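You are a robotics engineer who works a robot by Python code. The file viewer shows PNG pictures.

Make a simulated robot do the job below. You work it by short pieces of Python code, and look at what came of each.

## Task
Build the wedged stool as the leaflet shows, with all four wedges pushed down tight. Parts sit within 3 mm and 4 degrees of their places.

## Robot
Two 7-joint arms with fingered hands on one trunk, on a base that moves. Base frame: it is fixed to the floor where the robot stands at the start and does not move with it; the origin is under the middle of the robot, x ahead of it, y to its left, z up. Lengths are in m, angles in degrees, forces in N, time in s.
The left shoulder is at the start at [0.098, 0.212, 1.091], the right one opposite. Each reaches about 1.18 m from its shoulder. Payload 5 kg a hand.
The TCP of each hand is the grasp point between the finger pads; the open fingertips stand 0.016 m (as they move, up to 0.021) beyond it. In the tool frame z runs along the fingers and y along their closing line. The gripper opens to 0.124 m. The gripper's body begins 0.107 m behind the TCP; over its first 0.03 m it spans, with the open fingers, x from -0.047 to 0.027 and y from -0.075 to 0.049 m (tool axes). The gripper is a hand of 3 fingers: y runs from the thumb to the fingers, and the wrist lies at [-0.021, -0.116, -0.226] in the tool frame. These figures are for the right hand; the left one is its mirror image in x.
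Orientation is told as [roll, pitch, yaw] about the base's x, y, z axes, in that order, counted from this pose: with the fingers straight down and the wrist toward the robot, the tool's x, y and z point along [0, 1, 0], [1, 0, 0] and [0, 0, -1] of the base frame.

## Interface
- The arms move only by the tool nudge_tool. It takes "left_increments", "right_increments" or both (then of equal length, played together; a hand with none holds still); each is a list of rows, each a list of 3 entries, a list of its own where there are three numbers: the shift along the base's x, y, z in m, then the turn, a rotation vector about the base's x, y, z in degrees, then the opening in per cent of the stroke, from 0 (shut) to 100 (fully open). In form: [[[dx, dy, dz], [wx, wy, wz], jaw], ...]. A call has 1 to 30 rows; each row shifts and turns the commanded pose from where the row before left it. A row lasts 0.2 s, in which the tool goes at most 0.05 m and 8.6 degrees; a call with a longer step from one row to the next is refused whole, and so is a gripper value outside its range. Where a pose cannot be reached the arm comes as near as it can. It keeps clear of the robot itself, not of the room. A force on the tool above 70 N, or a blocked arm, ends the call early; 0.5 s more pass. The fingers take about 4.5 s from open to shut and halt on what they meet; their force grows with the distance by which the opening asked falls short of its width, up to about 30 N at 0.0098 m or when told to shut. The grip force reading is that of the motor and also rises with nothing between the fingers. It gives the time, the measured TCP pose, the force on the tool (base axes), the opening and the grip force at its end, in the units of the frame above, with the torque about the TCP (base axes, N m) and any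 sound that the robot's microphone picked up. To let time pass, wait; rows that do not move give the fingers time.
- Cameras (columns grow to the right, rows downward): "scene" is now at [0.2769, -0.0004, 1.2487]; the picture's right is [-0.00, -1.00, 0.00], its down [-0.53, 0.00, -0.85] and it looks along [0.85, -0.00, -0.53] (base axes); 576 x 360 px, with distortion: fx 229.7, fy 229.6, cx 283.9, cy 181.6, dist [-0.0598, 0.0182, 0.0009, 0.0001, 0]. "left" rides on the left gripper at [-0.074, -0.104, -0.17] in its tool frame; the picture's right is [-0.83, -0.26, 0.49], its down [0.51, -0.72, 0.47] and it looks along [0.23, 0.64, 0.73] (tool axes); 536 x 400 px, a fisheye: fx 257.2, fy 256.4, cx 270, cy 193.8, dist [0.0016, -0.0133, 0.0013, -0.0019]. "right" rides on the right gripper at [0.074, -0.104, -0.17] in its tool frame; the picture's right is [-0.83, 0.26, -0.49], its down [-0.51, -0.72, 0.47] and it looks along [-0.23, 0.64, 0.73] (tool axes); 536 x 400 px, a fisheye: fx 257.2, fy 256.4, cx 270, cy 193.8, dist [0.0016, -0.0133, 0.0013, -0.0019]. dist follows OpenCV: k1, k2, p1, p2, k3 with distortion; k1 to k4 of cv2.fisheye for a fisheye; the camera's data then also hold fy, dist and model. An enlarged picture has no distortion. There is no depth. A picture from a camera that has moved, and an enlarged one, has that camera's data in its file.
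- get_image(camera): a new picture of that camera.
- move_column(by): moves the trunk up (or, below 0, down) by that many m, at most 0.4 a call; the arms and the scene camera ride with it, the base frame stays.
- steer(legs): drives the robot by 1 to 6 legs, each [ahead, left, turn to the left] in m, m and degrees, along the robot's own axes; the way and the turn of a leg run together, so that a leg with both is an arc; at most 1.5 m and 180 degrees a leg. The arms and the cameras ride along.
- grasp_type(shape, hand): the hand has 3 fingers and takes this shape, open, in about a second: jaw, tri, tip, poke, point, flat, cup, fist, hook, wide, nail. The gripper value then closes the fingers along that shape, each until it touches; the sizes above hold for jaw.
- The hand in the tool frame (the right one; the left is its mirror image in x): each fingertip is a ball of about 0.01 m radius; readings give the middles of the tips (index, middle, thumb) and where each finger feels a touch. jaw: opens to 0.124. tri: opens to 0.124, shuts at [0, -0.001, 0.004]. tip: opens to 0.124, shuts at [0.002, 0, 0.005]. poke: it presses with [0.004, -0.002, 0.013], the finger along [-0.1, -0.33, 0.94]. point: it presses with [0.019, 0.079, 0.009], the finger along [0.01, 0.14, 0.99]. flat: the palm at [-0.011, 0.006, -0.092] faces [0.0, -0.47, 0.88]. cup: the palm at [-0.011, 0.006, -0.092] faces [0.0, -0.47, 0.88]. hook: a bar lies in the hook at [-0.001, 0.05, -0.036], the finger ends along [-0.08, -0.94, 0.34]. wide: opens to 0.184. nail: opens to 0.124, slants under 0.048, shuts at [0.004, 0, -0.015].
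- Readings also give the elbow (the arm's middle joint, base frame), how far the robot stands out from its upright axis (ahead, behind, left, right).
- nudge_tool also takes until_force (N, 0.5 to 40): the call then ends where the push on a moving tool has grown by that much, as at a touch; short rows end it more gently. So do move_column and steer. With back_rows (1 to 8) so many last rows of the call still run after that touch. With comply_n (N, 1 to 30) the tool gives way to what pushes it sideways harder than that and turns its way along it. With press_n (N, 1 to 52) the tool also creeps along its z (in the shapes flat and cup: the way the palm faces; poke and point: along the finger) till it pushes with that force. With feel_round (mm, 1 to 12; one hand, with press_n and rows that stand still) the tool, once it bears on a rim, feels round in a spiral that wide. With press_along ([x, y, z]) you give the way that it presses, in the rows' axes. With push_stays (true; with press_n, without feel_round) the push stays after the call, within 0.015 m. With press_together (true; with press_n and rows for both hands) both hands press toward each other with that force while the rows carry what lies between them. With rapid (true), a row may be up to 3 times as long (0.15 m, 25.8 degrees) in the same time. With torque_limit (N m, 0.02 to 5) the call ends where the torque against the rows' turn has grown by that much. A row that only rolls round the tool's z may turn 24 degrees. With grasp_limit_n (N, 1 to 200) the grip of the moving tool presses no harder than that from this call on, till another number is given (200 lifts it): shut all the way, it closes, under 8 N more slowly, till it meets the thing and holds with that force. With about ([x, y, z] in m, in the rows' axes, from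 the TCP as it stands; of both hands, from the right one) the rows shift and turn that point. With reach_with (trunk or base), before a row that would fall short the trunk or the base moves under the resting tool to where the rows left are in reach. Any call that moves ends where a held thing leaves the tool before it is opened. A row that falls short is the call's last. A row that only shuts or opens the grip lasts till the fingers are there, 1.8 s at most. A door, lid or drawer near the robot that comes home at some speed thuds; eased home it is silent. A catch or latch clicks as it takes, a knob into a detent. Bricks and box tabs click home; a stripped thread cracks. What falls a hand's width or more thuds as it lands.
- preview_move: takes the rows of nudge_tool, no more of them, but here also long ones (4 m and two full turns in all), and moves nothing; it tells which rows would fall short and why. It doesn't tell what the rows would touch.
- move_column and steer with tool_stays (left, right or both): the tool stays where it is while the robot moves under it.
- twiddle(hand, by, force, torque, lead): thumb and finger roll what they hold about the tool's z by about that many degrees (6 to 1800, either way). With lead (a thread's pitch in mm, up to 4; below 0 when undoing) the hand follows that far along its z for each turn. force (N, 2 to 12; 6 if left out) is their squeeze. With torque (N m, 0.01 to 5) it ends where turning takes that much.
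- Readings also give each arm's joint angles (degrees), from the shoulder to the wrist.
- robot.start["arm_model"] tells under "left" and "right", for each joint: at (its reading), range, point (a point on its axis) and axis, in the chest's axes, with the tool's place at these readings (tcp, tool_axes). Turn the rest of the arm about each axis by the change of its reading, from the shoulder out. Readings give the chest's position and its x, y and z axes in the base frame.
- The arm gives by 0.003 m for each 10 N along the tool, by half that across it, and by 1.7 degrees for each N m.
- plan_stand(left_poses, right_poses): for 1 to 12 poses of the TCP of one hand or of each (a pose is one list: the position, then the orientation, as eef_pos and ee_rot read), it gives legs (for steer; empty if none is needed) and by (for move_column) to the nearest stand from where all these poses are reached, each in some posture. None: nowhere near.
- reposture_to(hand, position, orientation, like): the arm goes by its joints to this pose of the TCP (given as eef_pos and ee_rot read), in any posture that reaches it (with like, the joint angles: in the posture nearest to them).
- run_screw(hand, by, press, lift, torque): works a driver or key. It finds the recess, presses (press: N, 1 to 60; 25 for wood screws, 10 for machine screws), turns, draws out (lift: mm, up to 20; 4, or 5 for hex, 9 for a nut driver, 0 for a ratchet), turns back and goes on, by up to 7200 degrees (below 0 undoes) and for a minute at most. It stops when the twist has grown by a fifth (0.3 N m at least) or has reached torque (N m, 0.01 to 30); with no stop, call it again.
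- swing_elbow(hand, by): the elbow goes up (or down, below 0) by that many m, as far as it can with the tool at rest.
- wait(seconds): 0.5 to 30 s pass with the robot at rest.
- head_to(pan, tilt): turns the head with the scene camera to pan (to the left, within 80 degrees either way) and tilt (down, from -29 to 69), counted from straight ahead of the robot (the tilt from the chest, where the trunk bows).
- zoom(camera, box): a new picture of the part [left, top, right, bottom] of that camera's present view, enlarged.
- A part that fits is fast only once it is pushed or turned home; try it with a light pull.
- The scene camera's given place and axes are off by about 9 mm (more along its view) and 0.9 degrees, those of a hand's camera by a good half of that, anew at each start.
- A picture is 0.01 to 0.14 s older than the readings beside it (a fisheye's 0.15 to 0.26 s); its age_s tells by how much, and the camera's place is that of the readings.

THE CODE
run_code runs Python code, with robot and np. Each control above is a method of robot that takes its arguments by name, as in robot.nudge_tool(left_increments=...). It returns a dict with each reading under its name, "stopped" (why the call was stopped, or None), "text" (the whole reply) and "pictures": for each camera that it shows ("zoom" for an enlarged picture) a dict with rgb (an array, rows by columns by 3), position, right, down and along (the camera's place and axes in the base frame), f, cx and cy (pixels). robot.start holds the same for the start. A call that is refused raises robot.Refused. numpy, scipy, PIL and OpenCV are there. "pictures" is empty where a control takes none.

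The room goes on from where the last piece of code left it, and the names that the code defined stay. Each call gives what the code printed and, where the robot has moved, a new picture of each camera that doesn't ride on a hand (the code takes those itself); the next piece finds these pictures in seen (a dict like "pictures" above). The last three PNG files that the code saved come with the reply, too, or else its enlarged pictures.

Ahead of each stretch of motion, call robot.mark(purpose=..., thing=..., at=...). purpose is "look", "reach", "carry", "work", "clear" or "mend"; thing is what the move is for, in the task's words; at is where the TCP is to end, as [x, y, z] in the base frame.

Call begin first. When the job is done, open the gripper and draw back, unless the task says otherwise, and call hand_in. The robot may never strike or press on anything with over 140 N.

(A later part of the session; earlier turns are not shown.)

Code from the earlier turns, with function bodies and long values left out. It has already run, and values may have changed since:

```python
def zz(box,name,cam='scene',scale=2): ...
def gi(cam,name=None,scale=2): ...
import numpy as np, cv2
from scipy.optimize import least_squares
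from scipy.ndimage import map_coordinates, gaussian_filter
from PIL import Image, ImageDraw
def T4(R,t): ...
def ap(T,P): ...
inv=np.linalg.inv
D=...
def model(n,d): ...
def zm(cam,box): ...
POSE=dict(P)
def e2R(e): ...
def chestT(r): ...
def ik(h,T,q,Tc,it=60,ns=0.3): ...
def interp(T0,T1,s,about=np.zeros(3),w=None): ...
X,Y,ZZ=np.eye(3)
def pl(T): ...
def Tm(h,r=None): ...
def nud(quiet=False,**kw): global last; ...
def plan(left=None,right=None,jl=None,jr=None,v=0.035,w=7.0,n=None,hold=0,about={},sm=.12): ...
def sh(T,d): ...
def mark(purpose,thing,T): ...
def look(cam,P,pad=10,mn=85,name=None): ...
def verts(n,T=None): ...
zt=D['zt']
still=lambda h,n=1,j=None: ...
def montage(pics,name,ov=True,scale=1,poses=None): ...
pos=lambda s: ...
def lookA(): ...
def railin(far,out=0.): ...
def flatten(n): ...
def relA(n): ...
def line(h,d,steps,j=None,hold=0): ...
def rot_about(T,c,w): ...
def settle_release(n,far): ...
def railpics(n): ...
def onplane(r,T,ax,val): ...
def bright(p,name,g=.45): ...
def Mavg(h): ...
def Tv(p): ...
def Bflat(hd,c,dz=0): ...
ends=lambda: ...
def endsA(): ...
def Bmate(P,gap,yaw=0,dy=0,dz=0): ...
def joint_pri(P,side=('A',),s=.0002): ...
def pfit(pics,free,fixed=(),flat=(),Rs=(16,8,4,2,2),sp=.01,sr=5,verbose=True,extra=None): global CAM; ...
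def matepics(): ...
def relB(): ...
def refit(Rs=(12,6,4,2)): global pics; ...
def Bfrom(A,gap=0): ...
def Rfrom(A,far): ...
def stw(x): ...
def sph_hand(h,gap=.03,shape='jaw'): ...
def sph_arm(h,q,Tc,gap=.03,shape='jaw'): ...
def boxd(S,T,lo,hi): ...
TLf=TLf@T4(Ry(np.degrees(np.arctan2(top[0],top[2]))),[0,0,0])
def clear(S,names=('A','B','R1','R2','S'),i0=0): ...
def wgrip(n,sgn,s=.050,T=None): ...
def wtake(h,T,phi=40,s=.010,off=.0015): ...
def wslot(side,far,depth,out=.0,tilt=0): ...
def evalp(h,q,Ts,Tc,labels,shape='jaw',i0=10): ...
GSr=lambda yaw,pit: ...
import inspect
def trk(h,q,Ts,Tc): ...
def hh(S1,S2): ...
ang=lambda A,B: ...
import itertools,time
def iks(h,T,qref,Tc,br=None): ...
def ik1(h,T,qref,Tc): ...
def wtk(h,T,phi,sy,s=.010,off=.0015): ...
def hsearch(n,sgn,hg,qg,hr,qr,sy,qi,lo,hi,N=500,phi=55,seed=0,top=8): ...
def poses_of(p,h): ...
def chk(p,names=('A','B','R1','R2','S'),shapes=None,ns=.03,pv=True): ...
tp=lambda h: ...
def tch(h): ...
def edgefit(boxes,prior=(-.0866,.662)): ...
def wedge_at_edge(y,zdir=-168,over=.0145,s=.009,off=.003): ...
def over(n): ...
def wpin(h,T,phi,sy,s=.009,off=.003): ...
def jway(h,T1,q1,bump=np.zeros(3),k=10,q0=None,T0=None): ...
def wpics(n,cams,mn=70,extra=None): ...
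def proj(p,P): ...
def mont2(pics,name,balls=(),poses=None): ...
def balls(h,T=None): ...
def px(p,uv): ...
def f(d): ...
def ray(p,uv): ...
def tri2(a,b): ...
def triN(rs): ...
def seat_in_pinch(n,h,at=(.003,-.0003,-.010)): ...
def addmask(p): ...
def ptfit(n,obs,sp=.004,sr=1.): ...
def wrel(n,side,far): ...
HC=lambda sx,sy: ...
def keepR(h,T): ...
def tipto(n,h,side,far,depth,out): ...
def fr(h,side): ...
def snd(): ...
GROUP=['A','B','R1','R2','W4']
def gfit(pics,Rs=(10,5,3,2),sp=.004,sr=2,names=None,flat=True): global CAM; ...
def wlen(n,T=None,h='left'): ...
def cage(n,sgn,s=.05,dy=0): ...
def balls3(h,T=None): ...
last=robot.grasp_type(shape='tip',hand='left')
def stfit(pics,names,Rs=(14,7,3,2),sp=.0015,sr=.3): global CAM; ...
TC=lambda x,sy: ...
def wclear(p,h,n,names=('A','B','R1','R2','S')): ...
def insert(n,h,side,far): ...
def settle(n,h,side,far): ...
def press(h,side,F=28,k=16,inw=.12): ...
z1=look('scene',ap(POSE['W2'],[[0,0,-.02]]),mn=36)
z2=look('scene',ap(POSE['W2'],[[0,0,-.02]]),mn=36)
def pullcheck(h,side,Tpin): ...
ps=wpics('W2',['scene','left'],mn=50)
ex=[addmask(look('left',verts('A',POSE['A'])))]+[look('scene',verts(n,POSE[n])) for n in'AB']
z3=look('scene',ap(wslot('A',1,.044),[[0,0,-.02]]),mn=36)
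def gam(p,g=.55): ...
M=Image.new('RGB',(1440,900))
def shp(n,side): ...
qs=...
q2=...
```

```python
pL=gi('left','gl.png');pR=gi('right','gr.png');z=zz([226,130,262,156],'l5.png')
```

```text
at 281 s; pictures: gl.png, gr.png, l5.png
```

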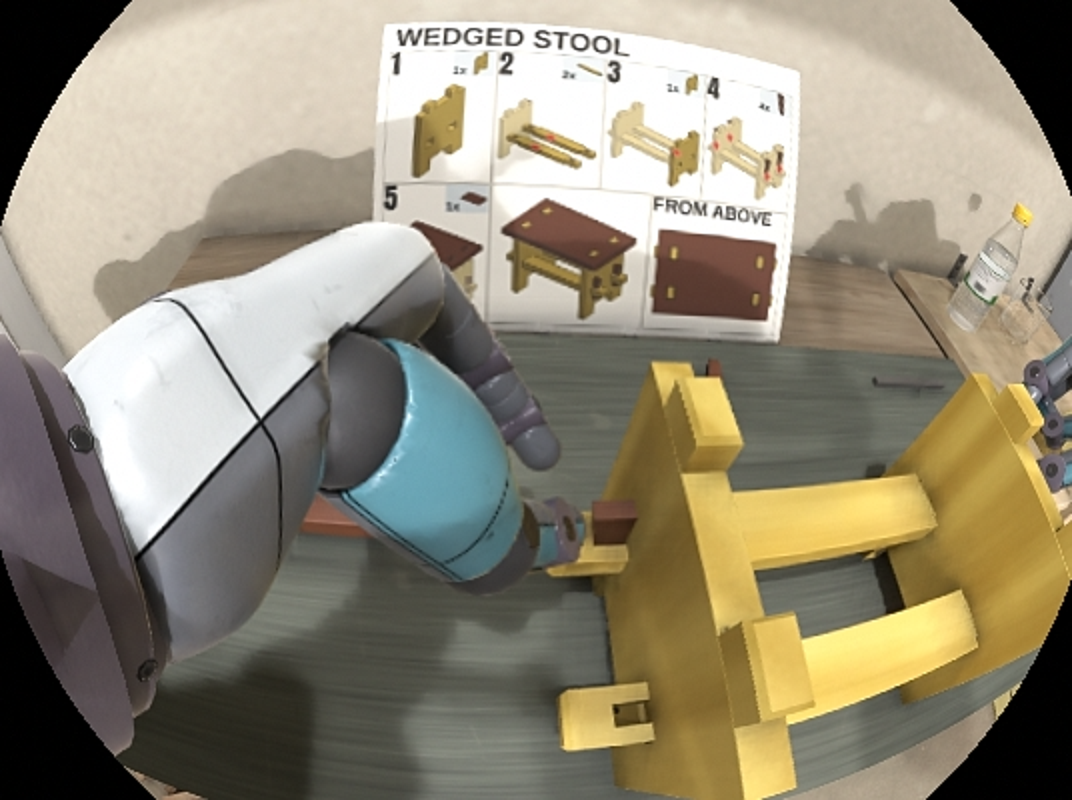

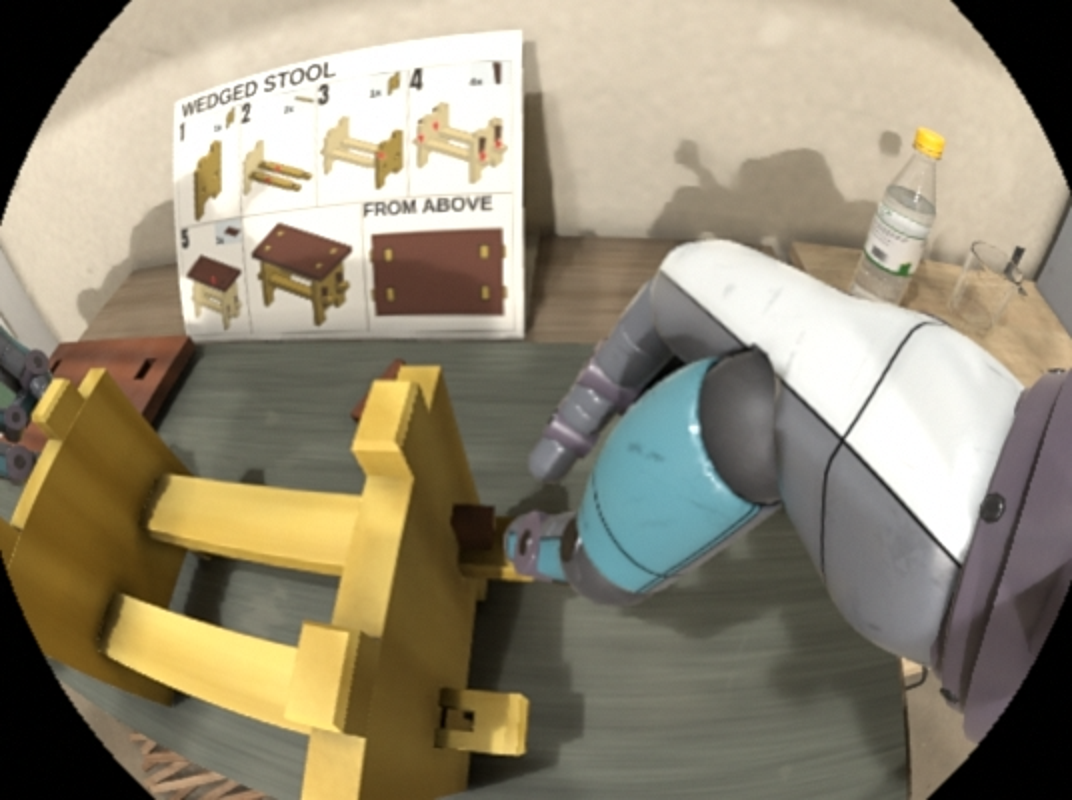

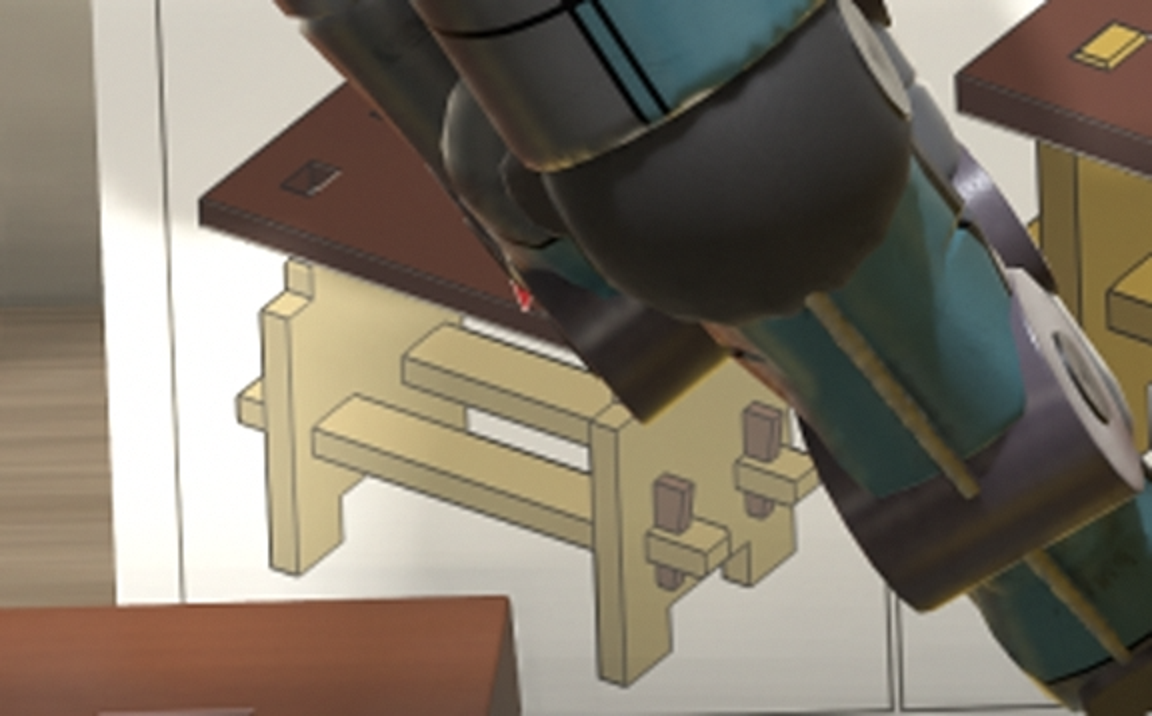

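```python
z=zm('left',[280,122,320,162]);gam(z,.7).resize((1072,1072),Image.BICUBIC).save('l6.png')
z=zm('right',[148,130,182,164]);gam(z,.7).resize((1072,1072),Image.BICUBIC).save('l7.png')
```

```text
at 281 s; pictures: l6.png, l7.png
```

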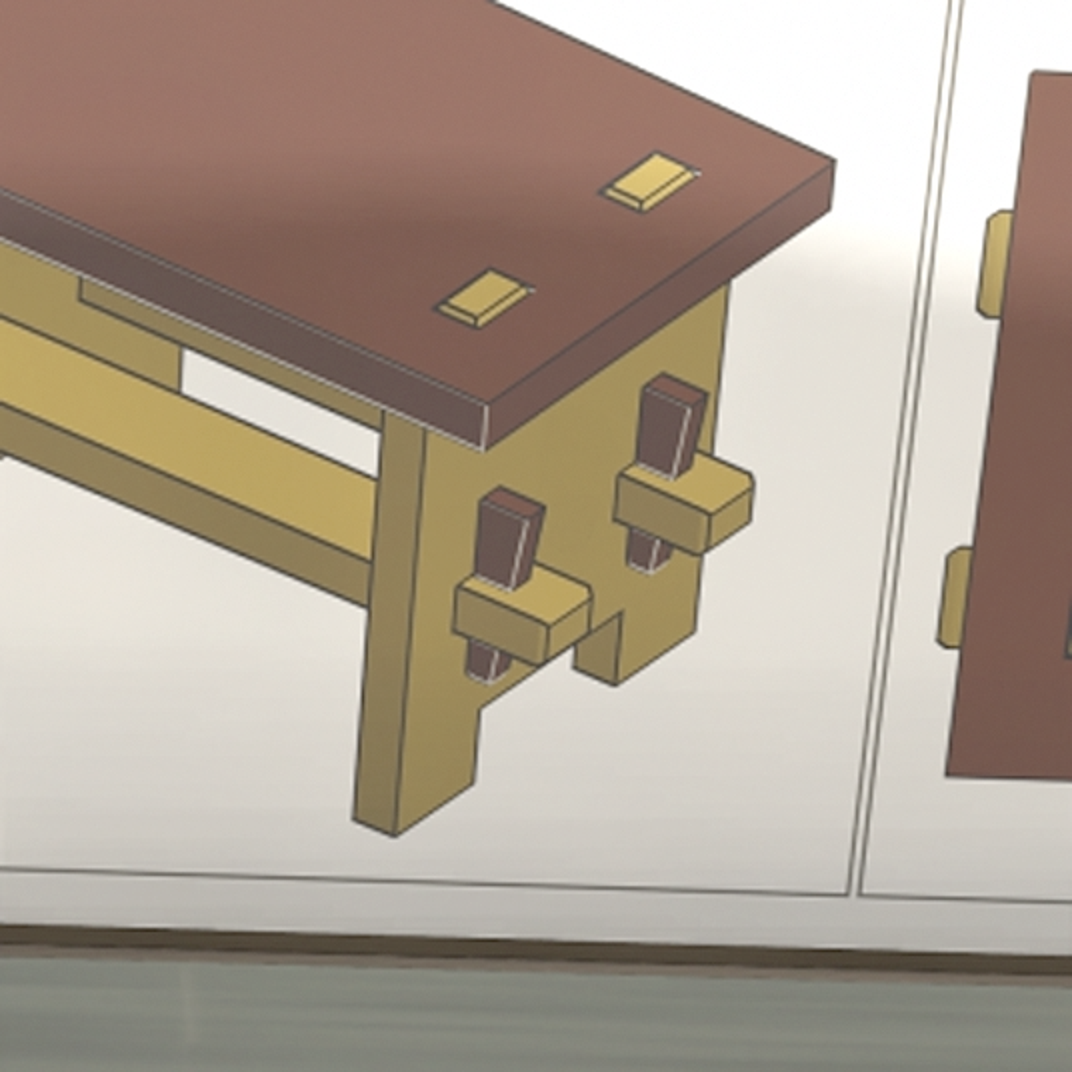

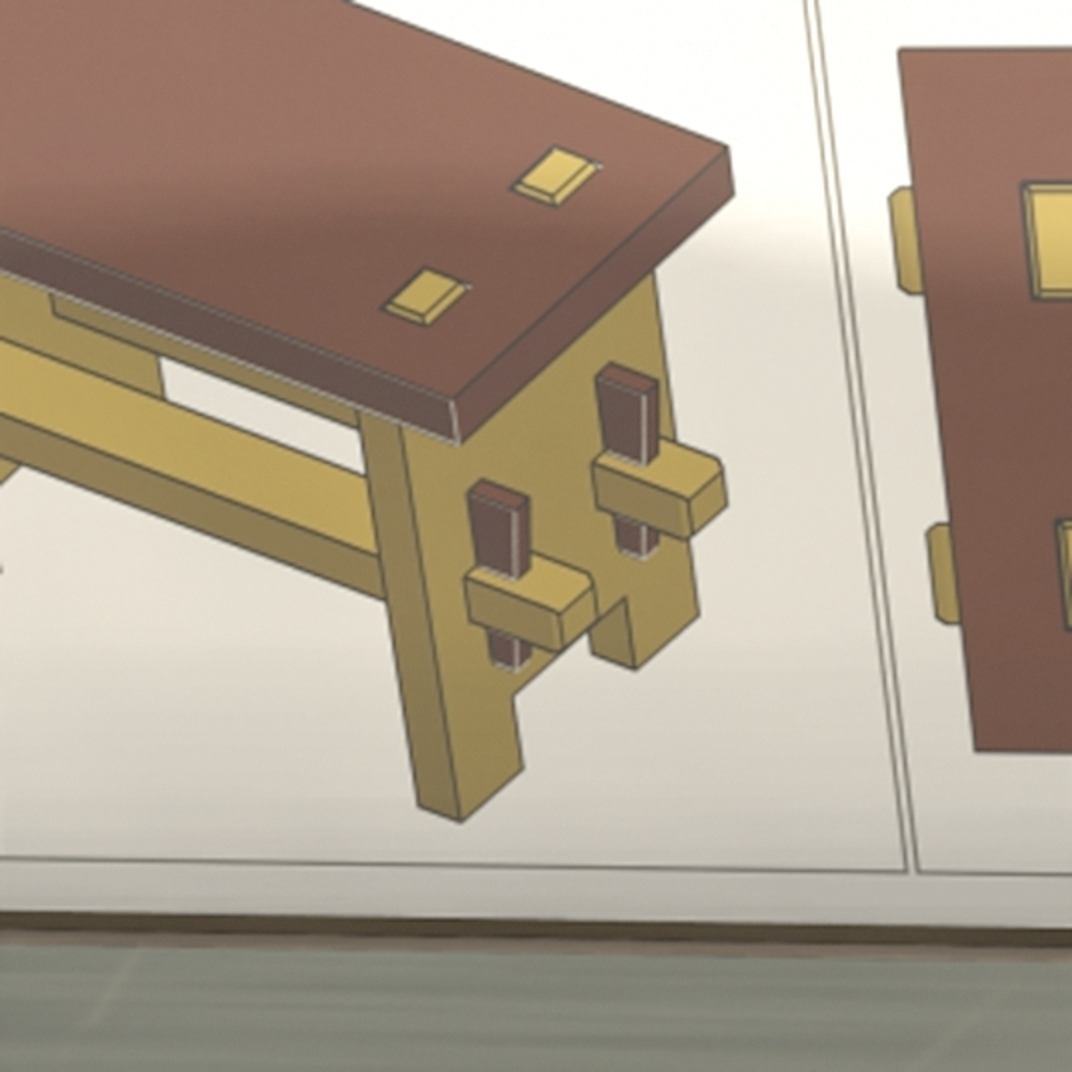

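```python
Pm=np.array([(8.75,-85.3,0),(-8.75,-85.3,0),(8.75,-40.2,0),(8.75,-40.2,30),(8.75,40.2,30),(8.75,40.2,0),(8.75,85.3,0),(40.3,-95.1,187.2),(40.3,-95.1,170.2),(40.3,95.1,187.2),(40.3,95.1,170.2),(8.75,-59.25,87.85),(8.75,-59.25,70.35),(8.75,30.95,87.85),(8.75,30.95,70.35)])
for U,Wd in(([(396,836),(353,820),(474,783),(481,709),(623,610),(615,686),(694,632),(488,404),(485,450),(835,160),(831,208),(457,586),(454,629),(618,473),(615,517)],[(480,499),(498,487),(545,504),(644,384),(662,372),(708,389),(467,675),(628,563)]),
            ([(461,822),(419,806),(523,769),(512,696),(626,597),(636,670),(699,615),(454,398),(460,444),(727,146),(734,193),(465,578),(471,620),(592,464),(598,507)],[(467,492),(481,479),(528,497),(596,374),(611,362),(658,379),(495,664),(620,548)])):
    U=np.array(U,float)/1000;Hh=np.c_[Pm/100,np.ones(len(Pm))];A=np.r_[np.c_[Hh,0*Hh,-U[:,:1]*Hh[:,:3]],np.c_[0*Hh,Hh,-U[:,1:]*Hh[:,:3]]];x=np.linalg.lstsq(A,np.r_[U[:,0],U[:,1]],rcond=None)[0];Mx=np.r_[x,1].reshape(3,4)
    pr=lambda P:(lambda q:q[...,:2]/q[...,2:]*1000)(np.c_[np.atleast_2d(P)/100,np.ones(len(np.atleast_2d(P)))]@Mx.T)
    print('res',np.abs(pr(Pm)-U*1000).max().round(1))
    for uv,y in zip(Wd,(-50.05,-40.15,-40.15,40.15,50.05,50.05,-48.65,41.55)):
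        s=least_squares(lambda a:(pr([a[0],y,a[1]])[0]-uv),[9,100]);print((s.x-[8.75,87.85]).round(1),end=' ')
    print()
print(relB())
```

```text
res 1.3
[ 0.6 28.7] [ 0.7 28.6] [20.  30.4] [ 0.8 29.2] [ 0.8 29. ] [20.2 31.2] [ -0.5 -40.7] [ -0.1 -40. ] 
res 1.5
[ 0.3 29.5] [ 0.4 29.8] [19.7 29.1] [ 1.1 30.8] [ 1.3 30.5] [20.3 30.1] [  0.3 -40.6] [ -0.1 -39.1] 
R1 end in B (mm) gap,y(far+),z [-56.2   0.1  -0.2] rot [ 0.5  0.  -0. ]
R2 end in B (mm) gap,y(far+),z [-56.2   0.1  -0.2] rot [ 0.4  0.1 -0.1]
None
at 281 s; pictures: none, as the robot has not moved
```

```python
import os,glob
print(os.getcwd(),[k for k in z1.keys()],{k:z1[k] for k in z1 if k in('file','path','name','t')})
fs=sorted(glob.glob('**/*zoom*.png',recursive=True),key=os.path.getmtime);print(len(fs),fs[-40:])
```

```text
/workdir/runs/start0 ['position', 'right', 'down', 'along', 'f', 'cx', 'cy', 'age_s', 'rgb', 'cam', 'hands', 't', 'T0', 'st'] {'t': 271.8}
348 ['pics/430_zoom.png', 'pics/003_zoom.png', 'pics/912_zoom.png', 'pics/519_zoom.png', 'pics/513_zoom.png', 'pics/260_zoom.png', 'pics/597_zoom.png', 'pics/180_zoom.png', 'pics/028_zoom.png', 'pics/770_zoom.png', 'pics/824_zoom.png', 'pics/017_zoom.png', 'pics/836_zoom.png', 'pics/540_zoom.png', 'pics/217_zoom.png', 'pics/002_zoom.png', 'pics/162_zoom.png', 'pics/210_zoom.png', 'pics/279_zoom.png', 'pics/496_zoom.png', 'pics/617_zoom.png', 'pics/085_zoom.png', 'pics/202_zoom.png', 'pics/019_zoom.png', 'pics/209_zoom.png', 'pics/352_zoom.png', 'pics/144_zoom.png', 'pics/841_zoom.png', 'pics/026_zoom.png', 'pics/355_zoom.png', 'pics/387_zoom.png', 'pics/015_zoom.png', 'pics/881_zoom.png', 'pics/124_zoom.png', 'pics/231_zoom.png', 'pics/305_zoom.png', 'pics/149_zoom.png', 'pics/331_zoom.png', 'pics/640_zoom.png', 'pics/542_zoom.png']
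at 281 s; pictures: none, as the robot has not moved
```

```python
fs=sorted(fs);sel=[f for f in fs if 845<=int(f[5:8])<=895]
M=Image.new('RGB',(1440,160*((len(sel)+5)//6)))
for i,f in enumerate(sel):
    im=Image.open(f).convert('RGB').resize((240,160));ImageDraw.Draw(im).text((2,2),f[5:8],fill=(255,0,0));M.paste(im,(240*(i%6),160*(i//6)))
M.save('m.png')
```

```text
at 281 s; pictures: m.png
```

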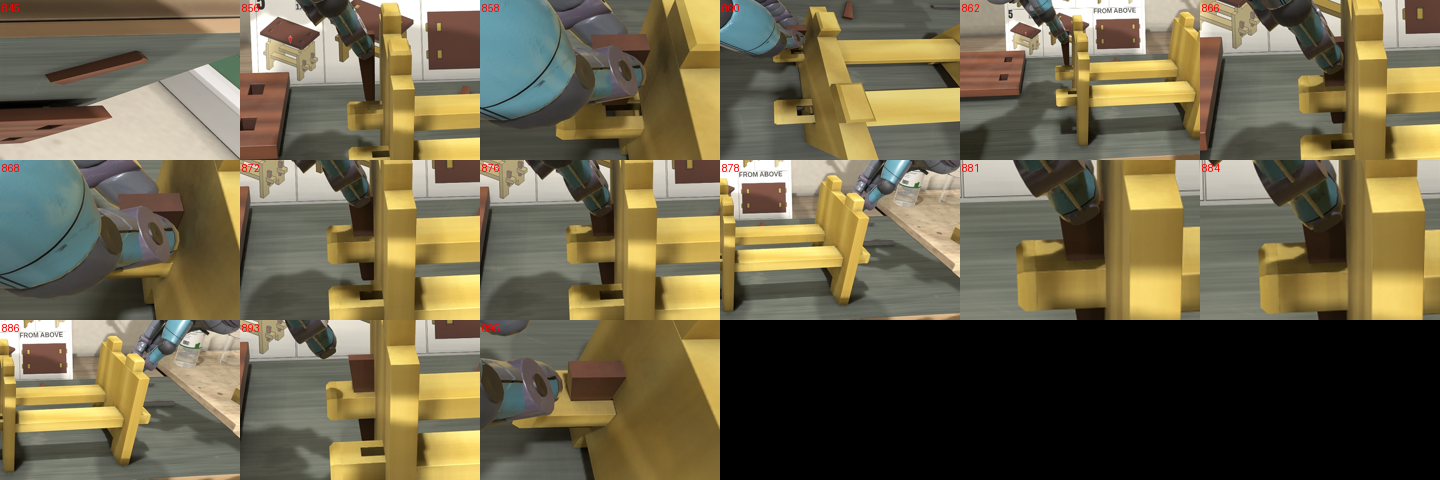

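```python
M=Image.new('RGB',(1440,1080));A_=[]
for i,k in enumerate((872,876)):
    a=np.array(Image.open(f'pics/{k}_zoom.png').convert('RGB'));A_.append(a.astype(float));M.paste(gam({'rgb':a},.6).crop((195,60,375,330)).resize((720,1080),Image.BICUBIC),(720*i,0))
M.save('m.png')
def edges(a,row,lo,hi,th=4):
    g=a[row-1:row+2,lo:hi].mean((0,2));d=np.gradient(gaussian_filter(g,.7));e=abs(d)
    return [(round(float(lo+i+.5*(e[i-1]-e[i+1])/(e[i-1]-2*e[i]+e[i+1])),1),round(float(d[i]))) for i in range(1,len(e)-1) if e[i]>th and e[i]>=e[i-1] and e[i]>e[i+1]]
for row in(30,125,160,205,245,303,325):
    for a in A_: print(row,edges(a,row,195,440))
```

```text
30 [(202.1, -66), (209.1, 8), (237.5, 8), (244.9, -9), (287.5, 17), (300.9, 49), (310.6, -46), (314.8, -6), (325.7, 5), (413.6, 39)]
30 [(199.1, -7), (222.1, 10), (225.8, -5), (229.9, -7), (266.0, 7), (279.3, -17), (282.1, 8), (285.6, 11), (292.1, 42), (311.6, -46), (333.7, 4), (346.8, 4), (415.1, 47)]
125 [(265.8, -29), (319.9, 23), (344.1, 6)]
125 [(264.7, -28), (278.3, 4), (321.1, 16), (327.6, 5), (329.7, 5), (345.4, 6), (425.1, 5)]
160 [(238.3, -5), (244.1, -8), (251.7, -7), (272.1, -5), (320.1, 20), (344.0, 6), (422.3, 32)]
160 [(206.5, -8), (215.8, 12), (257.9, -19), (270.8, -8), (321.2, 20), (327.3, 5), (329.5, 4), (345.4, 6), (423.9, 25)]
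205 [(209.5, 7), (233.9, -8), (322.7, -13), (327.8, 6), (344.0, 6), (353.7, 29), (420.6, -18)]
205 [(208.2, 8), (232.7, -9), (323.7, -16), (329.0, 5), (345.1, 7), (354.9, 26), (421.8, -17)]
245 [(287.8, -31), (321.0, 24), (327.9, 5), (344.0, 6)]
245 [(286.4, -31), (321.8, 18), (328.2, 6), (344.8, 6), (420.6, -10)]
303 [(212.1, 35), (242.2, -5), (287.1, -17), (342.2, 24), (354.0, -5), (418.7, -21), (436.4, 12)]
303 [(212.6, 26), (241.5, -6), (287.3, -14), (343.1, 25), (419.7, -22), (436.9, 13)]
325 [(213.3, 44), (345.1, -16), (418.1, -18)]
325 [(213.5, 36), (346.0, -12), (418.9, -18)]
at 281 s; pictures: m.png
```

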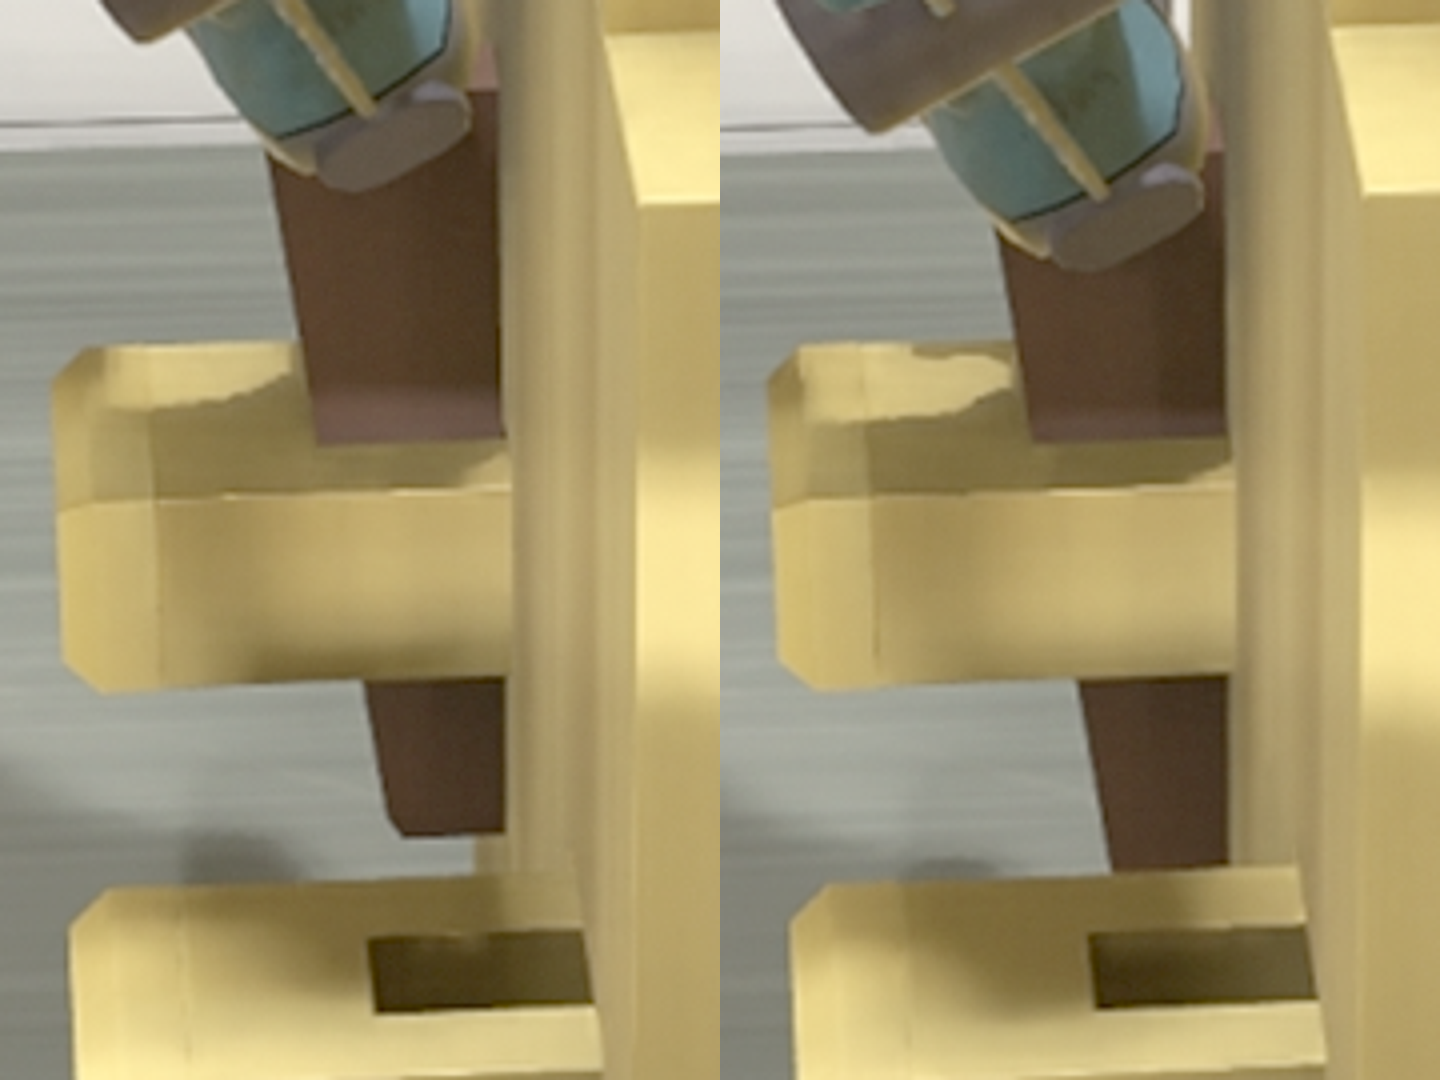

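```python
def tenp(n,side): sg=1 if side=='A' else -1;return ap(POSE[n],[[sg*x,y,z] for x in(.095,.16) for y in(-.021,.021) for z in(-.009,.03)])
pics=[look('scene',tenp(n,s),pad=3,mn=60) for n in('R1','R2') for s in 'AB']+[look('scene',verts(n,POSE[n])) for n in 'AB']
pl_=[addmask(look('left',tenp(n,s),pad=3,mn=70)) for n in('R1','R2') for s in 'AB']+[addmask(look('left',verts('A',POSE['A'])))]
pr_=[addmask(look('right',tenp(n,s),pad=3,mn=70)) for n in('R1','R2') for s in 'AB']+[addmask(look('right',verts('B',POSE['B'])))]
PK={n:POSE[n].copy() for n in POSE}
pfit(pics+pl_+pr_,['A','B','R1','R2'],fixed=['W2'],Rs=(8,4,3,2),sp=.002,sr=1,verbose=False)
def gaps():
    for n in('R1','R2'):
        for s in 'AB':
            T=inv(POSE[s])@POSE[n];sg=1 if s=='A' else -1;c=ap(T,[[sg*D['Ls'],y,z] for y in(-.021,.021) for z in(-.00875,.00875)]);m=c.mean(0)
            print(n,s,'gap at corners',((-D['T']/2-c[:,0])*1000).round(2),'across,up',round((abs(m[1])-D['hy'])*1000,2),round((m[2]-D['hz'])*1000,2))
    T=inv(POSE['A'])@POSE['B'];print('side spacing at tenons, feet',(-ap(T,[[0,y,z] for z in(.18,0) for y in(.045,-.045)])[:,0]*1000).round(2))
gaps();mont2([pl_[0],pr_[1],pl_[2],pr_[3]],'m.png')
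```

```text
A moved mm [ 0.   0.3 -0.1] deg [ 0.58 -0.03 -0.02] sd [0.1 0.  0.1] [0.02 0.02 0.02]
B moved mm [-0.2 -0.1 -0.1] deg [-0.25 -0.1  -0.02] sd [0.1 0.  0.1] [0.02 0.02 0.02]
R1 moved mm [-0.4 -0.1 -0.5] deg [-0.02  0.25  0.  ] sd [0.1 0.  0.1] [0.03 0.08 0.02]
R2 moved mm [-0.1  0.1 -0.4] deg [-0.03  0.19 -0.02] sd [0.1 0.  0.1] [0.02 0.06 0.02]
R1 A gap at corners [0.78 0.67 0.81 0.7 ] across,up -0.43 -0.58
R1 B gap at corners [0.53 0.45 0.54 0.45] across,up -0.08 -0.62
R2 A gap at corners [0.77 0.67 0.77 0.67] across,up -0.01 -0.37
R2 B gap at corners [0.62 0.53 0.66 0.57] across,up -0.19 -0.4
side spacing at tenons, feet [219.39 219.47 221.4  221.48]
at 281 s; pictures: m.png
```

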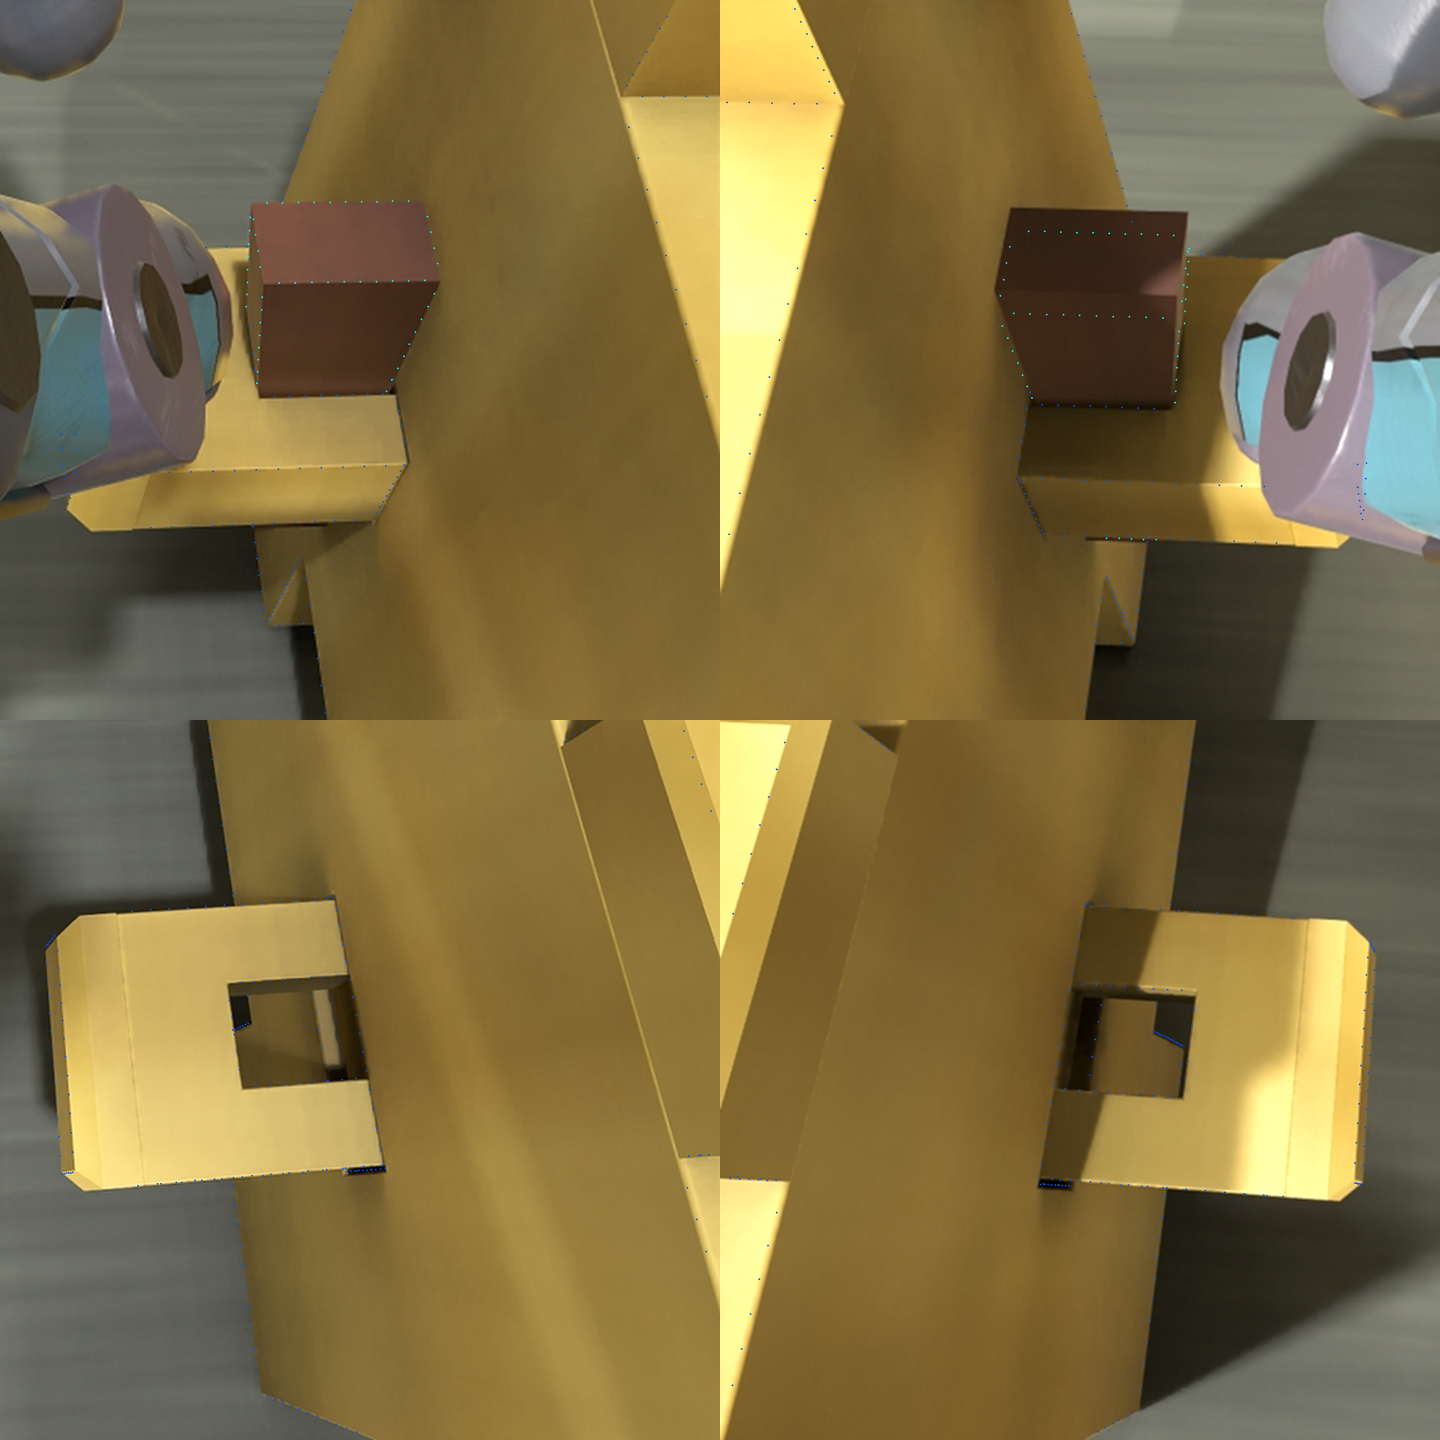

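```python
q=pr_[1]
ptfit('W4',[(q,HC(-1,1),[290,208]),(q,HC(1,1),[468,212]),(q,HC(-1,-1),[275,290]),(q,HC(1,-1),[457,295]),(q,[-.0101,-.00355,-.0705],[366,540])],sp=.004,sr=3)
R=wrel('W4','B',1);wrel('W2','A',1)
sel=[f for f in fs if 755<=int(f[5:8])<=786];print(sel)
M=Image.new('RGB',(1440,240*((len(sel)+5)//6)))
for i,f in enumerate(sel):
    im=Image.open(f).convert('RGB').resize((240,240));ImageDraw.Draw(im).text((2,2),f[5:8],fill=(255,0,0));M.paste(im,(240*(i%6),240*(i//6)))
M.save('m.png');bright(q,'b.png')
```

```text
ptfit [1.2 0.3 2.2] [0.08 2.32 0.33] [-0.1  0.6  0.   0.8 -0.5 -0.6  0.5 -0.6  0.1 -0.1]
W4 tip (out,across,up) mm [ -0.8  -0.9 -46.1] head [-0.1  2.  24.3] rot [-2.4  0.6  0.4]
W2 tip (out,across,up) mm [ -0.2  -0.1 -44.5] head [-0.1 -1.3 26. ] rot [ 1.   0.1 -0. ]
['pics/756_zoom.png', 'pics/762_zoom.png', 'pics/764_zoom.png', 'pics/768_zoom.png', 'pics/770_zoom.png', 'pics/778_zoom.png', 'pics/780_zoom.png', 'pics/783_zoom.png', 'pics/785_zoom.png']
at 281 s; pictures: m.png, b.png
```

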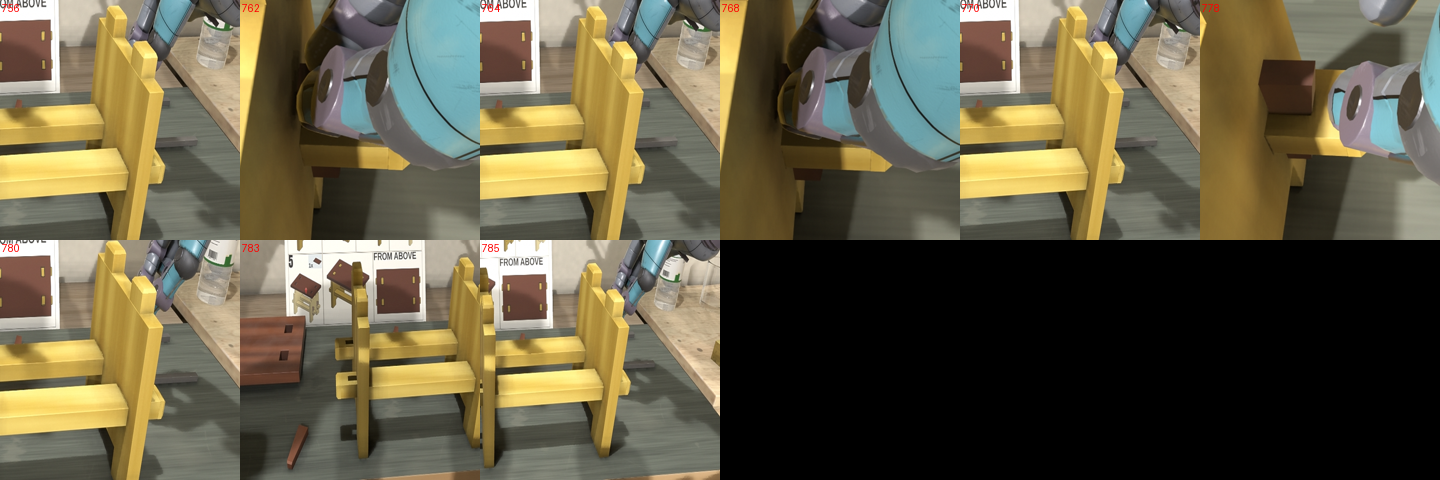

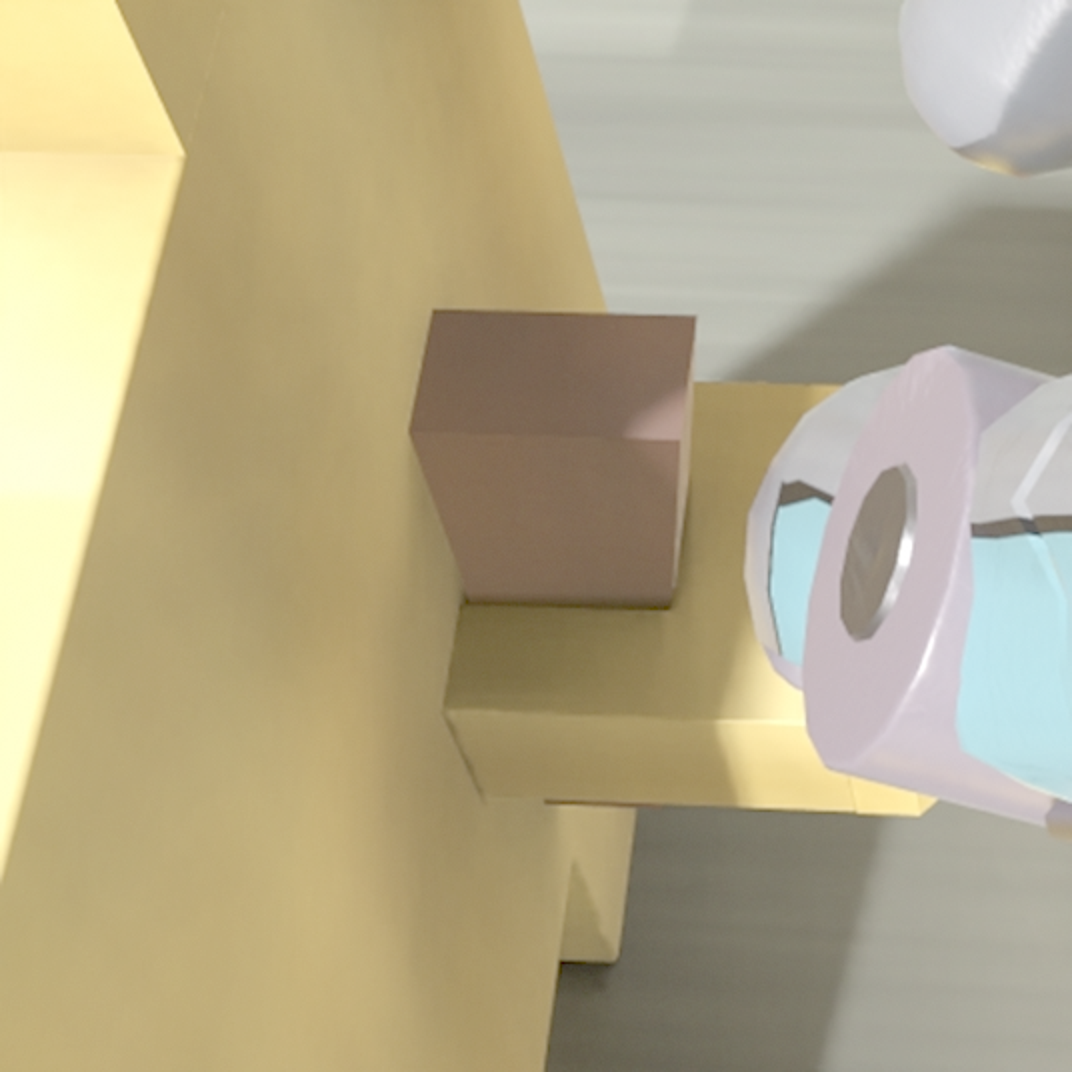

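```python
POSE['W4']=wslot('B',1,.045)
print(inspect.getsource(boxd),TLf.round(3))
import heapq
OB=[(POSE[n],v.min(0),v.max(0)) for n in('A','B','R1','R2','S','W2') for v in model(n,D)[1]]+[(TLf,np.zeros(3),np.array([.01,.39,.28]))]
def cmap(Sh,xs,ys,yaws):
    C=np.zeros((len(xs),len(ys),len(yaws)));XY=np.stack(np.meshgrid(xs,ys,indexing='ij'),-1).reshape(-1,2)
    for k,a in enumerate(yaws):
        P=Sh[:,:3]@e2R([0,0,a]).T+[0,0,zt+.0165];Q=(np.c_[XY,np.zeros(len(XY))][:,None]+P[None]).reshape(-1,3);S=np.c_[Q,np.tile(Sh[:,3],len(XY))]
        C[:,:,k]=np.min([boxd(S,*o) for o in OB],0).reshape(len(xs),len(ys),-1).min(2)
    return C
xs=np.arange(.68,1.03,.005);ys=np.arange(-.11,.2,.005);yaws=np.arange(-110,40,5)
Sh=np.r_[sph_hand('left',.066,'jaw'),[[.021,-.116,-.226,.058]]]
C=cmap(Sh,xs,ys,yaws)
def search(C,a,b,c0=.025):
    ix=lambda p:(abs(xs-p[0]).argmin(),abs(ys-p[1]).argmin(),abs(yaws-p[2]).argmin());a=ix(a);b=ix(b);H=[(0,a,None)];seen_={}
    N=[d for d in itertools.product((-1,0,1),repeat=3) if any(d)]
    while H:
        c,u,pv=heapq.heappop(H)
        if u in seen_: continue
        seen_[u]=pv
        if u==b:break
        for d in N:
            v=(u[0]+d[0],u[1]+d[1],u[2]+d[2])
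            if min(v)<0 or v[0]>=len(xs) or v[1]>=len(ys) or v[2]>=len(yaws) or v in seen_ or C[v]<0: continue
            heapq.heappush(H,(c+(d[0]**2+d[1]**2+3*d[2]**2)**.5*(1+(max(0,c0-C[v])/.005)**2),v,u))
    o=[];u=b
    while u is not None:o.append((xs[u[0]],ys[u[1]],yaws[u[2]],C[u]));u=seen_[u]
    return np.array(o[::-1])
pa=search(C,(1.005,-.094,-11),(.68,.11,0));print(pa[::3].round(3),pa[:,3].min())
```

```text
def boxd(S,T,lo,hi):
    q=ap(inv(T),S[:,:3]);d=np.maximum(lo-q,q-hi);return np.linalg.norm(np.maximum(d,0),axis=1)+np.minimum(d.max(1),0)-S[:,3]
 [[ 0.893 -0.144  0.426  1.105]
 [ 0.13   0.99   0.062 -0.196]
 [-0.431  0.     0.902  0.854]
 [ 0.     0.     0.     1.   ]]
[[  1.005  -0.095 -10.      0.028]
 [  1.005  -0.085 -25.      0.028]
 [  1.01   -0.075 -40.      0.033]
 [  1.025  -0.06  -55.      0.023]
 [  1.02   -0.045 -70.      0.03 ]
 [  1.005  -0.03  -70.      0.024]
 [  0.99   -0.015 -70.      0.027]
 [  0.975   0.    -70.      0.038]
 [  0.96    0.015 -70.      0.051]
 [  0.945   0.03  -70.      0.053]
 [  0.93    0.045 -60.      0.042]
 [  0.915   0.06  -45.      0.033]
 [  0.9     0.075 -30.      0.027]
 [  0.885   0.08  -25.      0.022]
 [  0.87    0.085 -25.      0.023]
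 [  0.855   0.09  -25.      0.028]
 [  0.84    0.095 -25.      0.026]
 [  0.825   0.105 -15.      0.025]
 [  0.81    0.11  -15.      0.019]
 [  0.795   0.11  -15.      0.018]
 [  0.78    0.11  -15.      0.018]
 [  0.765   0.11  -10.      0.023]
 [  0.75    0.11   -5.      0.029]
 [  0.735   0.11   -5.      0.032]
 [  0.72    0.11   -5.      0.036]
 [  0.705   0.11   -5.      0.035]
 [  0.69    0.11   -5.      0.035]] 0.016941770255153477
at 281 s; pictures: none, as the robot has not moved
```

```python
ps=[addmask(look(c,verts('W3',POSE['W3']),mn=60)) for c in('scene','left','right')];pfit(ps,['W3'],flat=['W3'],Rs=(6,3,2),sp=.002,sr=1,verbose=False)
G=cage('W3',1,.043,22);print(np.round(pl(G),3));pre=sh(G,[0,0,.025])
mid=interp(Tm('left'),pre,.55);mid[:3,3]=[.93,.055,1.02];m2=interp(Tm('left'),pre,.9);m2[:3,3]=[.995,-.04,.97]
wp=[mid,m2,pre];p=plan(left=wp,jl=32,hold=4,v=.03);JJ=last['left_finger_gap'];last['left_finger_gap']=.124;chk(p,names=('A','B','R1','R2','S','W2'),shapes={'left':'jaw'});last['left_finger_gap']=JJ
Tc=chestT(last);q=trk('left',np.array(last['left_joint angles']),wp+[G],Tc)[0]
lane=lambda z:[T4(e2R([0,-1,a]),[x,y,z]) for x,y,a in((1.0,-.025,-72),(.95,.03,-62),(.895,.08,-30),(.835,.103,-20),(.77,.113,-18),(.725,.118,-30))]
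Te=wgrip('W3',1,.046,T=wedge_at_edge(.112,183));evalp('left',q,[G]+lane(G[2,3])+[interp(lane(G[2,3])[-1],Te,.5),Te],Tc,list('abcdefghij'),i0=0)
q1=ik('left',G,q+[0,0,25,0,0,0,0],Tc,30,0)[0];print(q1.round(),clear(sph_arm('left',q1,Tc)))
```

```text
W3 moved mm [ 0.1  0.6 -0. ] deg [ 0.    0.   -0.07] sd [0.5 0.3 2. ] [1.   1.   0.14]
[  1.013  -0.093   0.886   0.     -1.    -75.491]
left clear (0.006, 'A', 22, 18) err 0.075 margin 0 q [127.  -6. -74.  11. 108. -75. -62.] gap 0.040
hands (0.118, 4, 1, 20) rows 22
22 rows; preview: every row is in reach
left fingertips at the last pose, as now bent (base frame): [[1.016, -0.109, 0.907], [1.024, -0.083, 0.969], [1.009, -0.073, 0.909]]
left a q [125.  -6. -72.  12. 105. -74. -62.] err 0.004/0.004 margin 10/10 elbow [0.57 0.13 1.1 ] wr [1.   0.03 1.11] (0.004, 'A', 22)
left b q [122.  10. -74.  38. 103. -70. -49.] err 0.000/0.000 margin 33/27 elbow [0.57 0.26 1.07] wr [0.98 0.1  1.11] (0.028, 'A', 17)
left c q [120.  25. -76.  64.  97. -63. -27.] err 0.000/0.000 margin 48/41 elbow [0.54 0.38 1.06] wr [0.91 0.15 1.11] (0.052, 'A', 15)
left d q [121.  38. -81.  89.  72. -61.  24.] err 0.000/0.000 margin 49/49 elbow [0.5  0.48 1.07] wr [0.8  0.16 1.11] (0.029, 'R1', 12)
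left e q [121.  44. -81. 102.  63. -66.  42.] err 0.000/0.000 margin 42/42 elbow [0.47 0.52 1.06] wr [0.73 0.16 1.11] (0.025, 'S', 5)
left f q [120.  49. -80. 113.  60. -70.  49.] err 0.000/0.000 margin 31/31 elbow [0.44 0.55 1.06] wr [0.66 0.17 1.11] (0.022, 'R1', 3)
left g q [118.  53. -78. 118.  66. -66.  38.] err 0.000/0.000 margin 26/26 elbow [0.41 0.58 1.06] wr [0.63 0.2  1.11] (0.029, 'R2', 3)
left h q [116.  55. -76. 116.  84. -61.   6.] err 0.000/0.000 margin 28/26 elbow [0.4  0.58 1.05] wr [0.65 0.23 1.11] (0.018, 'R2', 3)
left i q [114.  54. -73. 112. 101. -66. -25.] err 0.000/0.000 margin 32/30 elbow [0.4  0.58 1.04] wr [0.67 0.24 1.11] (0.023, 'R2', 8)
[124.  -7. -60.  11.  93. -75. -63.] (-0.0, 'A', 22)
at 281 s; pictures: scene, 959_zoom.png, 961_zoom.png, 963_zoom.png
```

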